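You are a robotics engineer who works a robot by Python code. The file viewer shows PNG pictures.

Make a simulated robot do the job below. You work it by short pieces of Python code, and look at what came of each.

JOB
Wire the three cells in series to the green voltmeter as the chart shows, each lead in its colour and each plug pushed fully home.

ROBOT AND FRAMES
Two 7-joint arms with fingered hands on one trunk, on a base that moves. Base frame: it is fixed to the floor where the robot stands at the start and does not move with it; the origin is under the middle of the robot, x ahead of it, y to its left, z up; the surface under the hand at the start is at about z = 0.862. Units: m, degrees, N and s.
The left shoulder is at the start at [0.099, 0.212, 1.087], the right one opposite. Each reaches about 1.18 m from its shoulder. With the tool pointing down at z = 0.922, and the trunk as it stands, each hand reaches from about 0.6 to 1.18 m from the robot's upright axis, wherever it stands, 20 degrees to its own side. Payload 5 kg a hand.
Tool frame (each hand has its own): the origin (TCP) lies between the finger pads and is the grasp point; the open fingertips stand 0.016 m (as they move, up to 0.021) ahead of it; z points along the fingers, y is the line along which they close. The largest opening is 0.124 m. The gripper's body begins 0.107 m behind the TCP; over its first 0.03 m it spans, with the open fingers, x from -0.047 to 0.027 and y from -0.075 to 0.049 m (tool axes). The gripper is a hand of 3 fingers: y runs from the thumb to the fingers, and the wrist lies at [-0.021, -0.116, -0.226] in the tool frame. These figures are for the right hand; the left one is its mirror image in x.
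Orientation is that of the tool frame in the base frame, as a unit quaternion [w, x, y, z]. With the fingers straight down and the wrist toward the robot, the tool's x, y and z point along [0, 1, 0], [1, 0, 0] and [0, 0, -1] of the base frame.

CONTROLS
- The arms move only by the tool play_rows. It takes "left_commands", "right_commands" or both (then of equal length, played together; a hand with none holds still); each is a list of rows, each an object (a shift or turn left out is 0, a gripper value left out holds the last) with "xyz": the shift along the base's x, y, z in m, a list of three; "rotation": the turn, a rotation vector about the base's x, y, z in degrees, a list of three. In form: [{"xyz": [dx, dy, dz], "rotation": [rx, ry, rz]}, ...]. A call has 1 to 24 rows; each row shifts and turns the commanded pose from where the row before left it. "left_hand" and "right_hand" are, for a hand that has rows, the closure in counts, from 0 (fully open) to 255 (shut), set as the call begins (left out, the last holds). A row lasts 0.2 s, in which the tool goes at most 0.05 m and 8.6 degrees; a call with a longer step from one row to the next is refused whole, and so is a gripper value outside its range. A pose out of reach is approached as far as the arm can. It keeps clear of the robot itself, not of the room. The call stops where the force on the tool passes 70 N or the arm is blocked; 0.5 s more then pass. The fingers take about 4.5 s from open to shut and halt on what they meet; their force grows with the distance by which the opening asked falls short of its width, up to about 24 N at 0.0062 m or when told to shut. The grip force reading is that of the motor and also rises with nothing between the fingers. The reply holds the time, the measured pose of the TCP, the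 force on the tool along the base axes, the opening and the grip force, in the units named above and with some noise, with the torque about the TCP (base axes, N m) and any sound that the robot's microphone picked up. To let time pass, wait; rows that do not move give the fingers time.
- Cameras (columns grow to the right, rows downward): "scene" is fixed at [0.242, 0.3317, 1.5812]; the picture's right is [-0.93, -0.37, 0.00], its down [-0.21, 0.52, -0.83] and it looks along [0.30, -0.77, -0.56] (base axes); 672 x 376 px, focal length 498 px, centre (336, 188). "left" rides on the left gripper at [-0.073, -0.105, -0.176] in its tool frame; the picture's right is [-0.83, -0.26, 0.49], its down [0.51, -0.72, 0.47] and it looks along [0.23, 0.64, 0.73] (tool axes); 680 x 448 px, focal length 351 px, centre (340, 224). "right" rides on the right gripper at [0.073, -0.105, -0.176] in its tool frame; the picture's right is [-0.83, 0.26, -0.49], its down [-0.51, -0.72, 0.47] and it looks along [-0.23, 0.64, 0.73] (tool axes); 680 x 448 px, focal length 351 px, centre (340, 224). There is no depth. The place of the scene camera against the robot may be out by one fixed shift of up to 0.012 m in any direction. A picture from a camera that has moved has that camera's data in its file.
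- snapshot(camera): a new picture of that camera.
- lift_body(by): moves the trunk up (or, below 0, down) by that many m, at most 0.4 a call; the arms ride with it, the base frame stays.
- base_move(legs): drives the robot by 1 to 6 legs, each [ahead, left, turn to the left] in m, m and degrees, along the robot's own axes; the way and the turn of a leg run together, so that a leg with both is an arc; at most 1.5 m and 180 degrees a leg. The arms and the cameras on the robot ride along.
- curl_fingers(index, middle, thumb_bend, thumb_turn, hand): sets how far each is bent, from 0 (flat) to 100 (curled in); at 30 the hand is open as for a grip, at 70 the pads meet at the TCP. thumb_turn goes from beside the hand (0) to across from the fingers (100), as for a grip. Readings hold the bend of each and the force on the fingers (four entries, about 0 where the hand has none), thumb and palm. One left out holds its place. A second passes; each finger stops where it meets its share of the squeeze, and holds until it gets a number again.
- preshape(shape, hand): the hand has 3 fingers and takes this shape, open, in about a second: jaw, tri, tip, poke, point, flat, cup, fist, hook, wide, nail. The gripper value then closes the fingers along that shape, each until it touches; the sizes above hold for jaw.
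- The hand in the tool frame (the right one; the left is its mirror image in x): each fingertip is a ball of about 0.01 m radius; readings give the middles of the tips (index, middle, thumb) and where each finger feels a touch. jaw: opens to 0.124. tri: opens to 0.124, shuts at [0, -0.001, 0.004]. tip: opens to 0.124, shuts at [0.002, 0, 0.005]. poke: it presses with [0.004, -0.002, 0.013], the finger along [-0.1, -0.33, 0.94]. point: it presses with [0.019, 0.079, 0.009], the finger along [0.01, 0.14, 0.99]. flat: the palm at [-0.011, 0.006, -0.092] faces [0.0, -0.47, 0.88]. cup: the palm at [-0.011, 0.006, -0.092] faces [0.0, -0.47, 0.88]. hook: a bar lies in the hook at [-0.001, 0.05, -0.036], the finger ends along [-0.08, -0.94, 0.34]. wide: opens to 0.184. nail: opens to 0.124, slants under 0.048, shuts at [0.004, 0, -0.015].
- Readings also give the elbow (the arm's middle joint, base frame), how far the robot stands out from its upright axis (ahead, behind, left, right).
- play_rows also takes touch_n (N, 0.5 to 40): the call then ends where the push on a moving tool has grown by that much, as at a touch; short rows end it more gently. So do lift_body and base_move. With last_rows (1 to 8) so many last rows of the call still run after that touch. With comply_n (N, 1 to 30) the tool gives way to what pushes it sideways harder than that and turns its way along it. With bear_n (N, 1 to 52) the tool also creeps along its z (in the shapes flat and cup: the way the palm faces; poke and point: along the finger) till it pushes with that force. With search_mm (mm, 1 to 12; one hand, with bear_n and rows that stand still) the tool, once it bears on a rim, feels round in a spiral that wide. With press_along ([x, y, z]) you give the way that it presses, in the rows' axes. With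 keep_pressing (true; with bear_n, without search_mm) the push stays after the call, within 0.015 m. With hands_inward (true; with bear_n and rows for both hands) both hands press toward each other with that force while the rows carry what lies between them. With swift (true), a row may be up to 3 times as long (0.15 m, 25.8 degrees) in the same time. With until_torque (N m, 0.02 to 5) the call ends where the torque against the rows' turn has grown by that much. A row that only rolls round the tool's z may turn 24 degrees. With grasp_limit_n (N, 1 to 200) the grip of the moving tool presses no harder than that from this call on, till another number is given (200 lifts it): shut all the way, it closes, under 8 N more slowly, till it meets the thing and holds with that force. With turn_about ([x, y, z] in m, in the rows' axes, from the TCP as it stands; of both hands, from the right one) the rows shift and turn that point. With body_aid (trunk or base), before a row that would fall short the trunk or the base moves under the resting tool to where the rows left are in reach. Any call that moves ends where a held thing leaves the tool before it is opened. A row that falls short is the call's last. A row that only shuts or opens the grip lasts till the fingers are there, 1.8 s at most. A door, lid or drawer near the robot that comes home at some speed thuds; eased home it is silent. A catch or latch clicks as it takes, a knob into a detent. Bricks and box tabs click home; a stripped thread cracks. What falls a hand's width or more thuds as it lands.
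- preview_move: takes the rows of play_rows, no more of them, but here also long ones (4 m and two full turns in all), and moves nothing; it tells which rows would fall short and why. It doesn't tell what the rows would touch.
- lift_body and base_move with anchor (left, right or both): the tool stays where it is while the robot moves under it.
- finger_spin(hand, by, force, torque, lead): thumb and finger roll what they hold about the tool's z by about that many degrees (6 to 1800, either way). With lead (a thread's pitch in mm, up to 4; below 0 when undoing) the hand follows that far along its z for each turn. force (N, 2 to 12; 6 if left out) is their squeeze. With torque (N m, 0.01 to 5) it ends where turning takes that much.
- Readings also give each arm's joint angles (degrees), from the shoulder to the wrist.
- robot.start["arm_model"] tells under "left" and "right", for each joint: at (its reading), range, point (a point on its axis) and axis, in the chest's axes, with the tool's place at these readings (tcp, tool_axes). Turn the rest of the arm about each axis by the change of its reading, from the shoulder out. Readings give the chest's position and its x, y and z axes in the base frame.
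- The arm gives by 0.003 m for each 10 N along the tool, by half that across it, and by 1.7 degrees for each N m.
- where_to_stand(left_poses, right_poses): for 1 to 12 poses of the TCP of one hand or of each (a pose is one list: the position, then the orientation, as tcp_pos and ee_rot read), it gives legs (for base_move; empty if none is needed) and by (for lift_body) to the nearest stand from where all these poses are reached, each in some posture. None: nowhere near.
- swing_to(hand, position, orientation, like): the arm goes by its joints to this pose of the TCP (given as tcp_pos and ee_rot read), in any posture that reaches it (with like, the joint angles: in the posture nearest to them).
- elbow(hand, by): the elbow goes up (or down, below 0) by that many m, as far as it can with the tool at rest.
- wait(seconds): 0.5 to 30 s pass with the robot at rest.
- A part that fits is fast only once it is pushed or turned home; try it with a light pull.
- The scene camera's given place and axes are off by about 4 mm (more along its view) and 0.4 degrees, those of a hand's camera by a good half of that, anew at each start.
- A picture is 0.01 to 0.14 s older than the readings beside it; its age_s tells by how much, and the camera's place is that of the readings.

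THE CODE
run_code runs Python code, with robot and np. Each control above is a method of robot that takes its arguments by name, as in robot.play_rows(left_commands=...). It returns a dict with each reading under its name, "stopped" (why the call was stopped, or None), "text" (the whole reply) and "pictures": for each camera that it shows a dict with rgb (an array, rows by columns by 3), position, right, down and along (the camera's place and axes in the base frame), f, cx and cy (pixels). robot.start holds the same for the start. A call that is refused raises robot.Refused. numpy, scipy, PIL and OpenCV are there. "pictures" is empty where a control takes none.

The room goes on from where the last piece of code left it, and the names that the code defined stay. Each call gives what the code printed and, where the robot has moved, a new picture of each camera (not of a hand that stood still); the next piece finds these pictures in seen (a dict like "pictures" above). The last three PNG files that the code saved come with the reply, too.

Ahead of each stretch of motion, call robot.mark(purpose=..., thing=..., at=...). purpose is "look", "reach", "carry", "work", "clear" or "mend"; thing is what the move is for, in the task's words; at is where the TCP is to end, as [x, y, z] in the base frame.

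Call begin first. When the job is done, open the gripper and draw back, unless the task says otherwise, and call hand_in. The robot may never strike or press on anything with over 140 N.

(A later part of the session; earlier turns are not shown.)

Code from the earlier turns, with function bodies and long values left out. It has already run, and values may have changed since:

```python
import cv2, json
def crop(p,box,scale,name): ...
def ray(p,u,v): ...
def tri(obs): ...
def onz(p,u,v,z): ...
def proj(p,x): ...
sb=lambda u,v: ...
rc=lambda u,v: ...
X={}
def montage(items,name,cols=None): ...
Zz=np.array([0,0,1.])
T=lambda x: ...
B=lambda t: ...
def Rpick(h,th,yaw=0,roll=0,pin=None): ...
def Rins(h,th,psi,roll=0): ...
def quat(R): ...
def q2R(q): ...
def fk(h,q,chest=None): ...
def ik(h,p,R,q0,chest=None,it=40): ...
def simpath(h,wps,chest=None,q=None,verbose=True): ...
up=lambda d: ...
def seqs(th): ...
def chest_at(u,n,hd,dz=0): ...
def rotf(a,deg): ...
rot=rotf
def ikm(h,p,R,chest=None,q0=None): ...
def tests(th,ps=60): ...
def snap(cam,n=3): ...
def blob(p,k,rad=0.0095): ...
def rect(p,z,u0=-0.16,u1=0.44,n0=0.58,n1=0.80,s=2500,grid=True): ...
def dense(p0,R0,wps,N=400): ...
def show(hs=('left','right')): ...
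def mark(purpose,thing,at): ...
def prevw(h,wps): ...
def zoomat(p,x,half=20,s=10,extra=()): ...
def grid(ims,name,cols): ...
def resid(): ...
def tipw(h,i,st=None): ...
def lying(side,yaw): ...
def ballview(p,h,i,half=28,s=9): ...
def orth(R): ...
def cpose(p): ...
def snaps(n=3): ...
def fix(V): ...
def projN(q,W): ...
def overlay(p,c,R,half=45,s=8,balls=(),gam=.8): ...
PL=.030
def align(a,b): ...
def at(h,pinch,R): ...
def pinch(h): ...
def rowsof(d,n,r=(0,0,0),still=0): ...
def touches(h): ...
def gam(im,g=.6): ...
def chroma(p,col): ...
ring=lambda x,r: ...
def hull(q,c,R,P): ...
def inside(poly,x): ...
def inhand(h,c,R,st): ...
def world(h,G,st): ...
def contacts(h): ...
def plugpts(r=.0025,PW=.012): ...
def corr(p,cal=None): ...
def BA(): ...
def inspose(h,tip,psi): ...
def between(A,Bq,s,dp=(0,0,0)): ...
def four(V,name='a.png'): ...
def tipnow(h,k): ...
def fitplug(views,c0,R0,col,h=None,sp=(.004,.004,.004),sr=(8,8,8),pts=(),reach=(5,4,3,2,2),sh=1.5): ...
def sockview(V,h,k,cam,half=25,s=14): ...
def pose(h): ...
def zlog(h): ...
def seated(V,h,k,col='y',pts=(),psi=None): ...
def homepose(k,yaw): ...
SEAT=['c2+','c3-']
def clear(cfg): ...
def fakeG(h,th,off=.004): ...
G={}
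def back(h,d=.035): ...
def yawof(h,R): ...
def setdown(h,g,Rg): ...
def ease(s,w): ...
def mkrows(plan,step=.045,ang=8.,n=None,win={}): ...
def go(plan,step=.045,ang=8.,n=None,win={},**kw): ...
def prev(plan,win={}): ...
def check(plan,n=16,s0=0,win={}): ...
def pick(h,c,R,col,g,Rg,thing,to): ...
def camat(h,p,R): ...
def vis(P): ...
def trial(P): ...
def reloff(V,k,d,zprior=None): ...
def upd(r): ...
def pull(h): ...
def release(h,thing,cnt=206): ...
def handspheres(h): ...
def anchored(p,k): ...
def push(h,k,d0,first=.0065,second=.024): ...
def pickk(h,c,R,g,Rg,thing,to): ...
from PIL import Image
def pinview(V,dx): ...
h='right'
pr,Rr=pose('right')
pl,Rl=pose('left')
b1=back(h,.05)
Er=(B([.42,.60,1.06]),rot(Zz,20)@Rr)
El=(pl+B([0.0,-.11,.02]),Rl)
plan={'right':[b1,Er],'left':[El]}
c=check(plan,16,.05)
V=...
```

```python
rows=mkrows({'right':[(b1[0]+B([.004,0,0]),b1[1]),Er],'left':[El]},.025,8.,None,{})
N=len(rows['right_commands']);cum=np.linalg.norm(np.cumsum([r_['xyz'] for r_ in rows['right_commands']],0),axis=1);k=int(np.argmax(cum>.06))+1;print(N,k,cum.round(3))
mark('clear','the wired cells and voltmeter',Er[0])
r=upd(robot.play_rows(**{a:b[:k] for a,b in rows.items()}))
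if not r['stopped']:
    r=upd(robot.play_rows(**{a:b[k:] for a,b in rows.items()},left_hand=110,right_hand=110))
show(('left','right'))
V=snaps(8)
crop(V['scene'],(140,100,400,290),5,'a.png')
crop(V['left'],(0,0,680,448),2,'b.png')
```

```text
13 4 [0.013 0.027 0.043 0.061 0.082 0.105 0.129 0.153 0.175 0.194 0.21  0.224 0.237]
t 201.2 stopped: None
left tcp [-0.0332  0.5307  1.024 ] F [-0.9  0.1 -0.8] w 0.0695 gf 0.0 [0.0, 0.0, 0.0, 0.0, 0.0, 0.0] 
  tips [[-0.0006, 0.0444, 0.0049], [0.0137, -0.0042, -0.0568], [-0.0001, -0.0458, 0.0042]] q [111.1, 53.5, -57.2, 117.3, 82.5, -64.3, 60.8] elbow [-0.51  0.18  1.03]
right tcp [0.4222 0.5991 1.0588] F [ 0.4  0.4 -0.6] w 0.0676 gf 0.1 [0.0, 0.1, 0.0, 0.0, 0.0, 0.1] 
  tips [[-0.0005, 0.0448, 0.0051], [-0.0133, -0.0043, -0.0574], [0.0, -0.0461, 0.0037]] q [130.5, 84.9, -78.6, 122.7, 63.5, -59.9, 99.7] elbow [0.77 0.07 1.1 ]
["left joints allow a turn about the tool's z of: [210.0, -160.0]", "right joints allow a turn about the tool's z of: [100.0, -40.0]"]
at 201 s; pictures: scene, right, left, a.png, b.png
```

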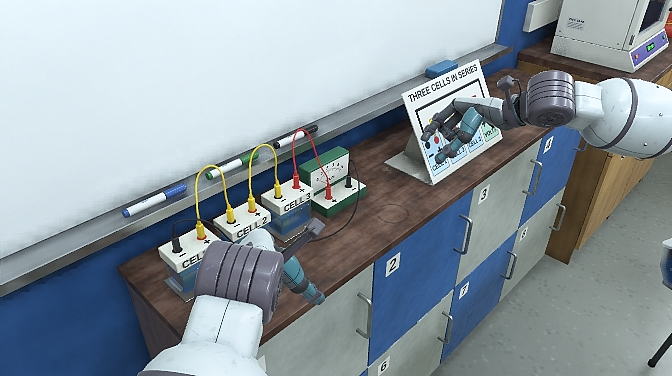

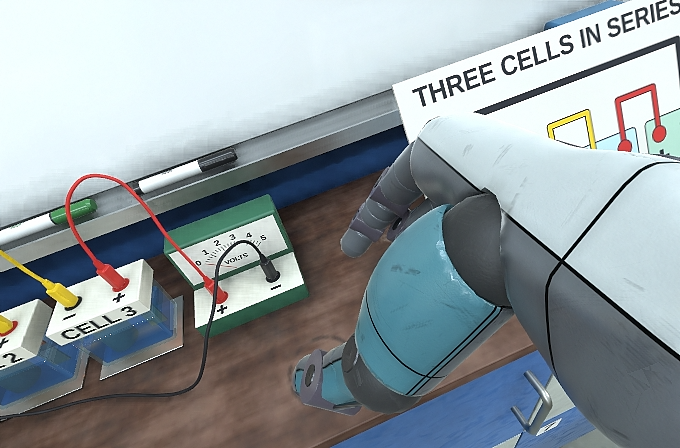

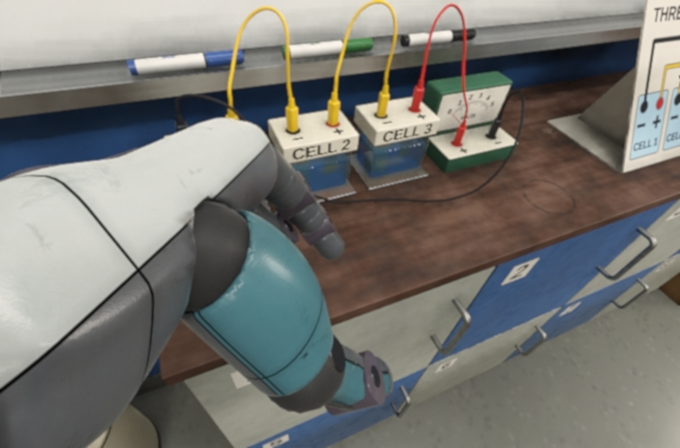

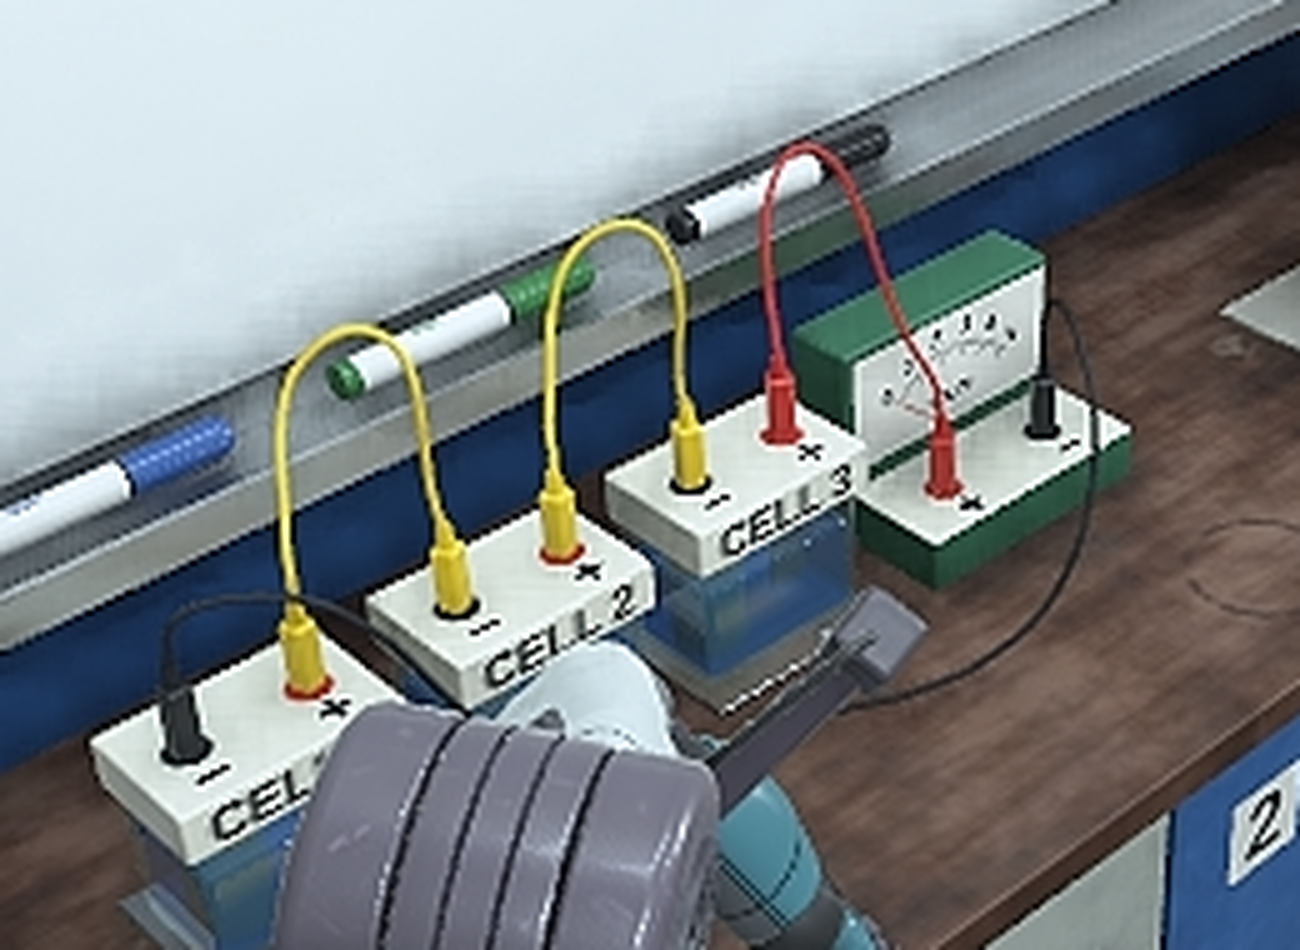

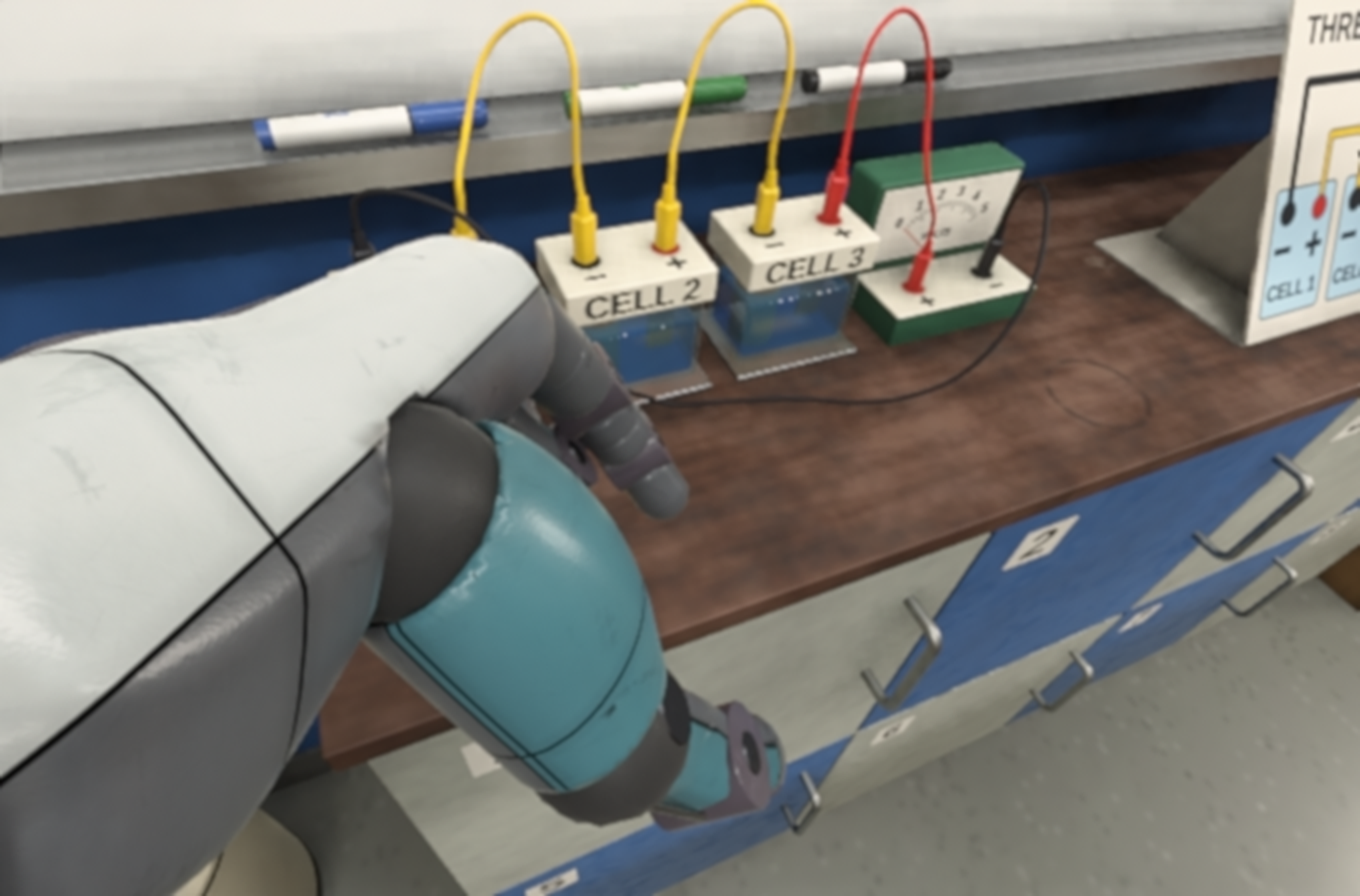

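```python
ks=['c1-','c1+','c2-','c2+','c3-','c3+','m+','m-']
def seatview(cam,k,half,s):
    q=corr(V[cam]);o=proj(q,X[k]+up(.015)).astype(int)-half
    im=np.array(Image.fromarray(V[cam]['rgb']).crop((o[0],o[1],o[0]+2*half,o[1]+2*half)).resize((2*half*s,2*half*s),Image.BICUBIC))
    for z in(0,PL):cv2.circle(im,tuple(((proj(q,X[k]+up(z))-o)*s).astype(int).tolist()),3,(0,255,255),1)
    cv2.putText(im,cam+' '+k,(2,14),0,.5,(0,120,255));return im
grid([seatview('scene',k,15,14) for k in ks],'a.png',4)
grid([seatview('left',k,21,10) for k in ks[2:]]+[seatview('right',k,26,8) for k in('c3-','m-')],'b.png',4)
print(PL)
```

```text
0.03
at 201 s; pictures: a.png, b.png
```

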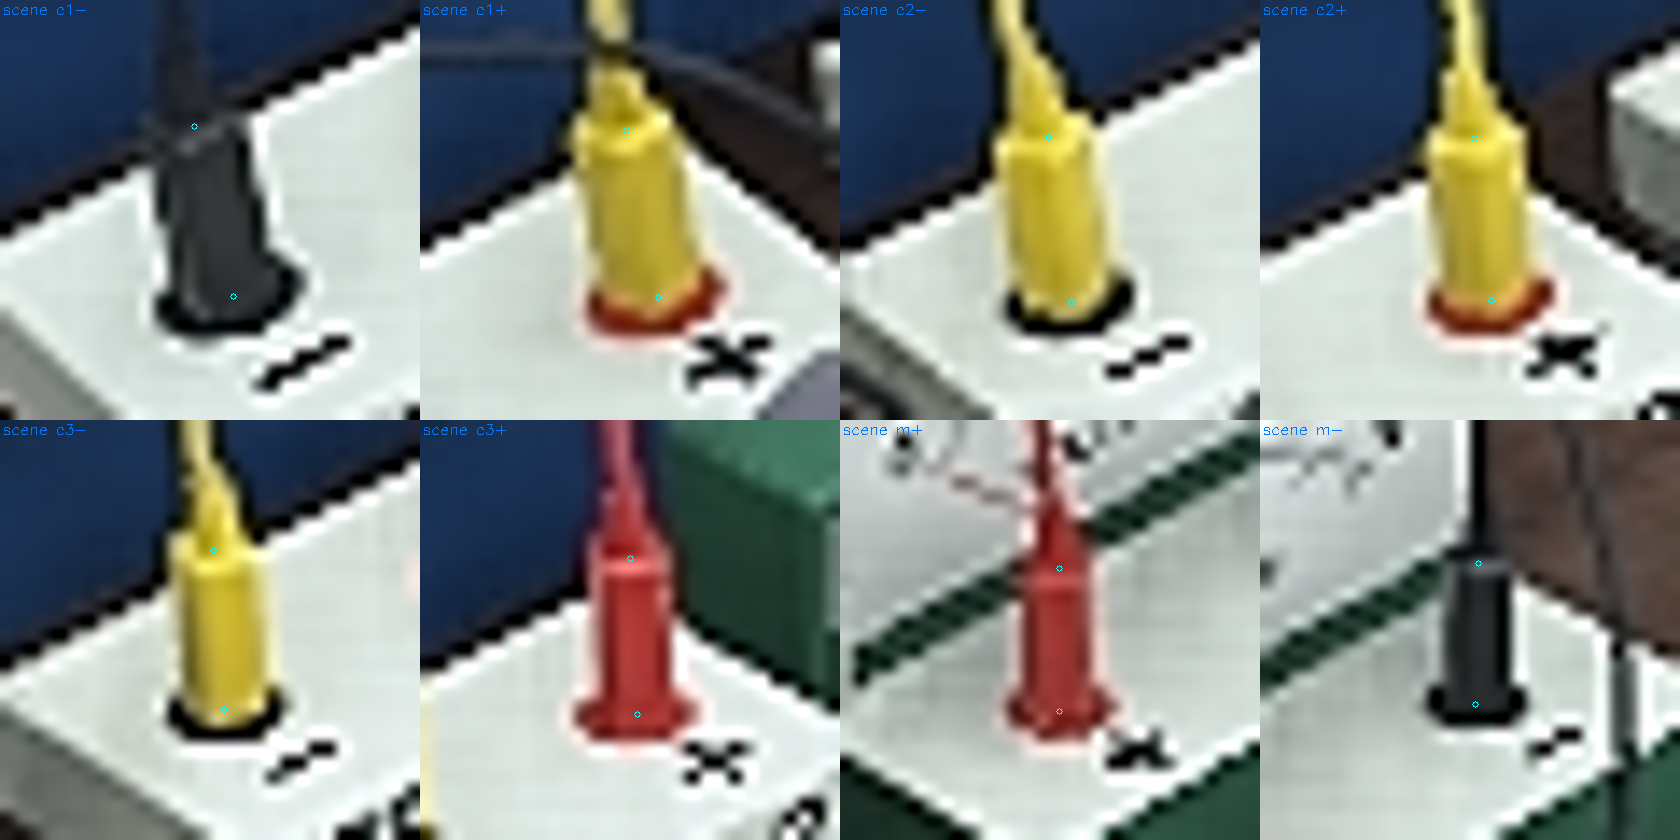

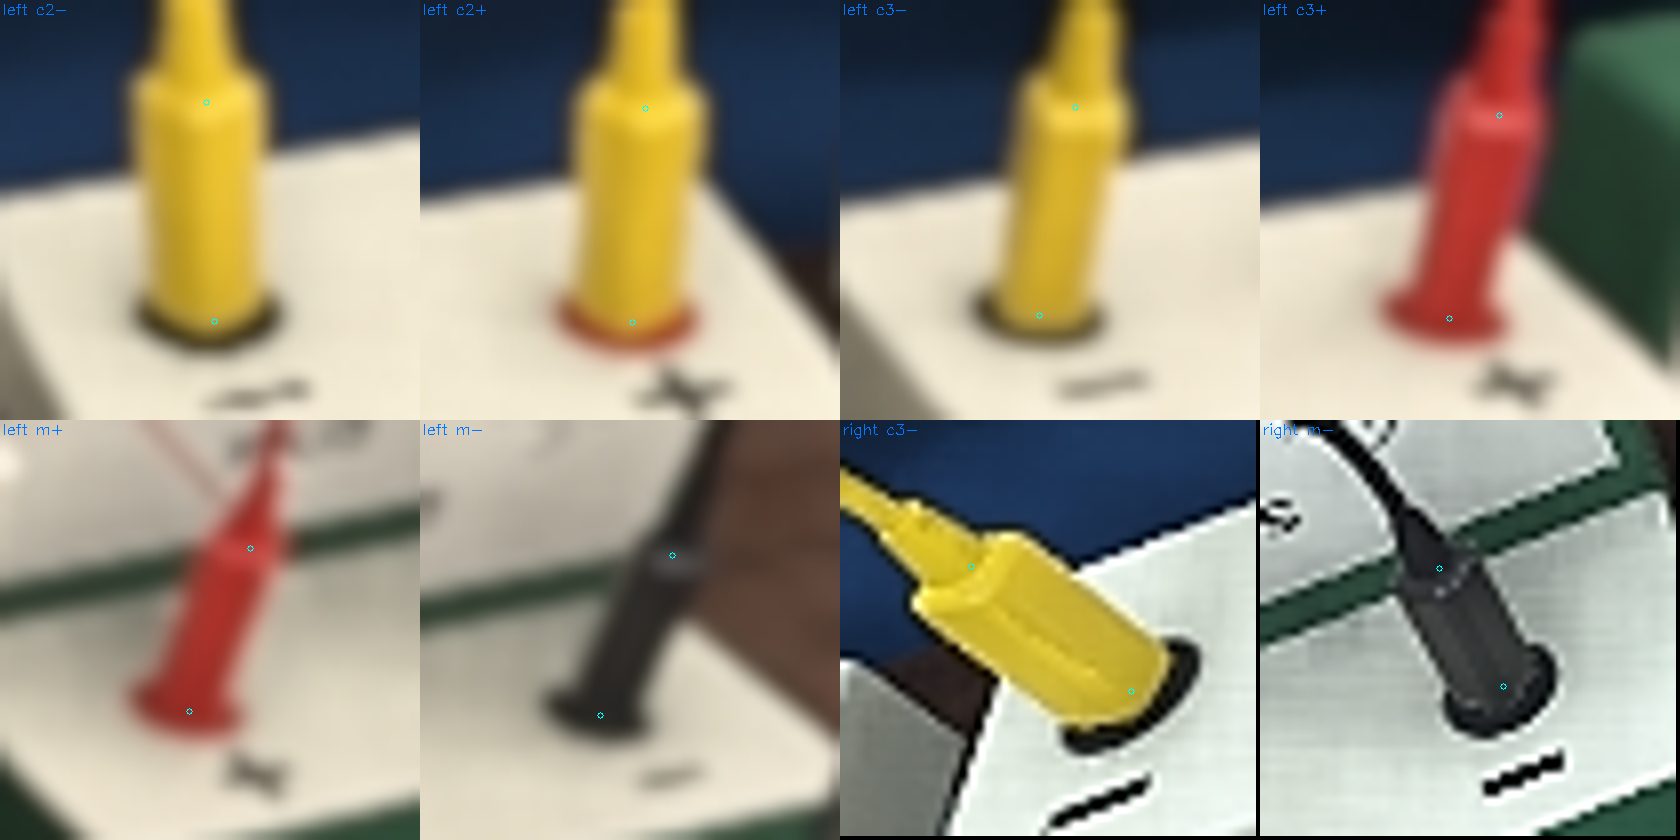

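Request:
hand_in()

```text
Handed in.
```

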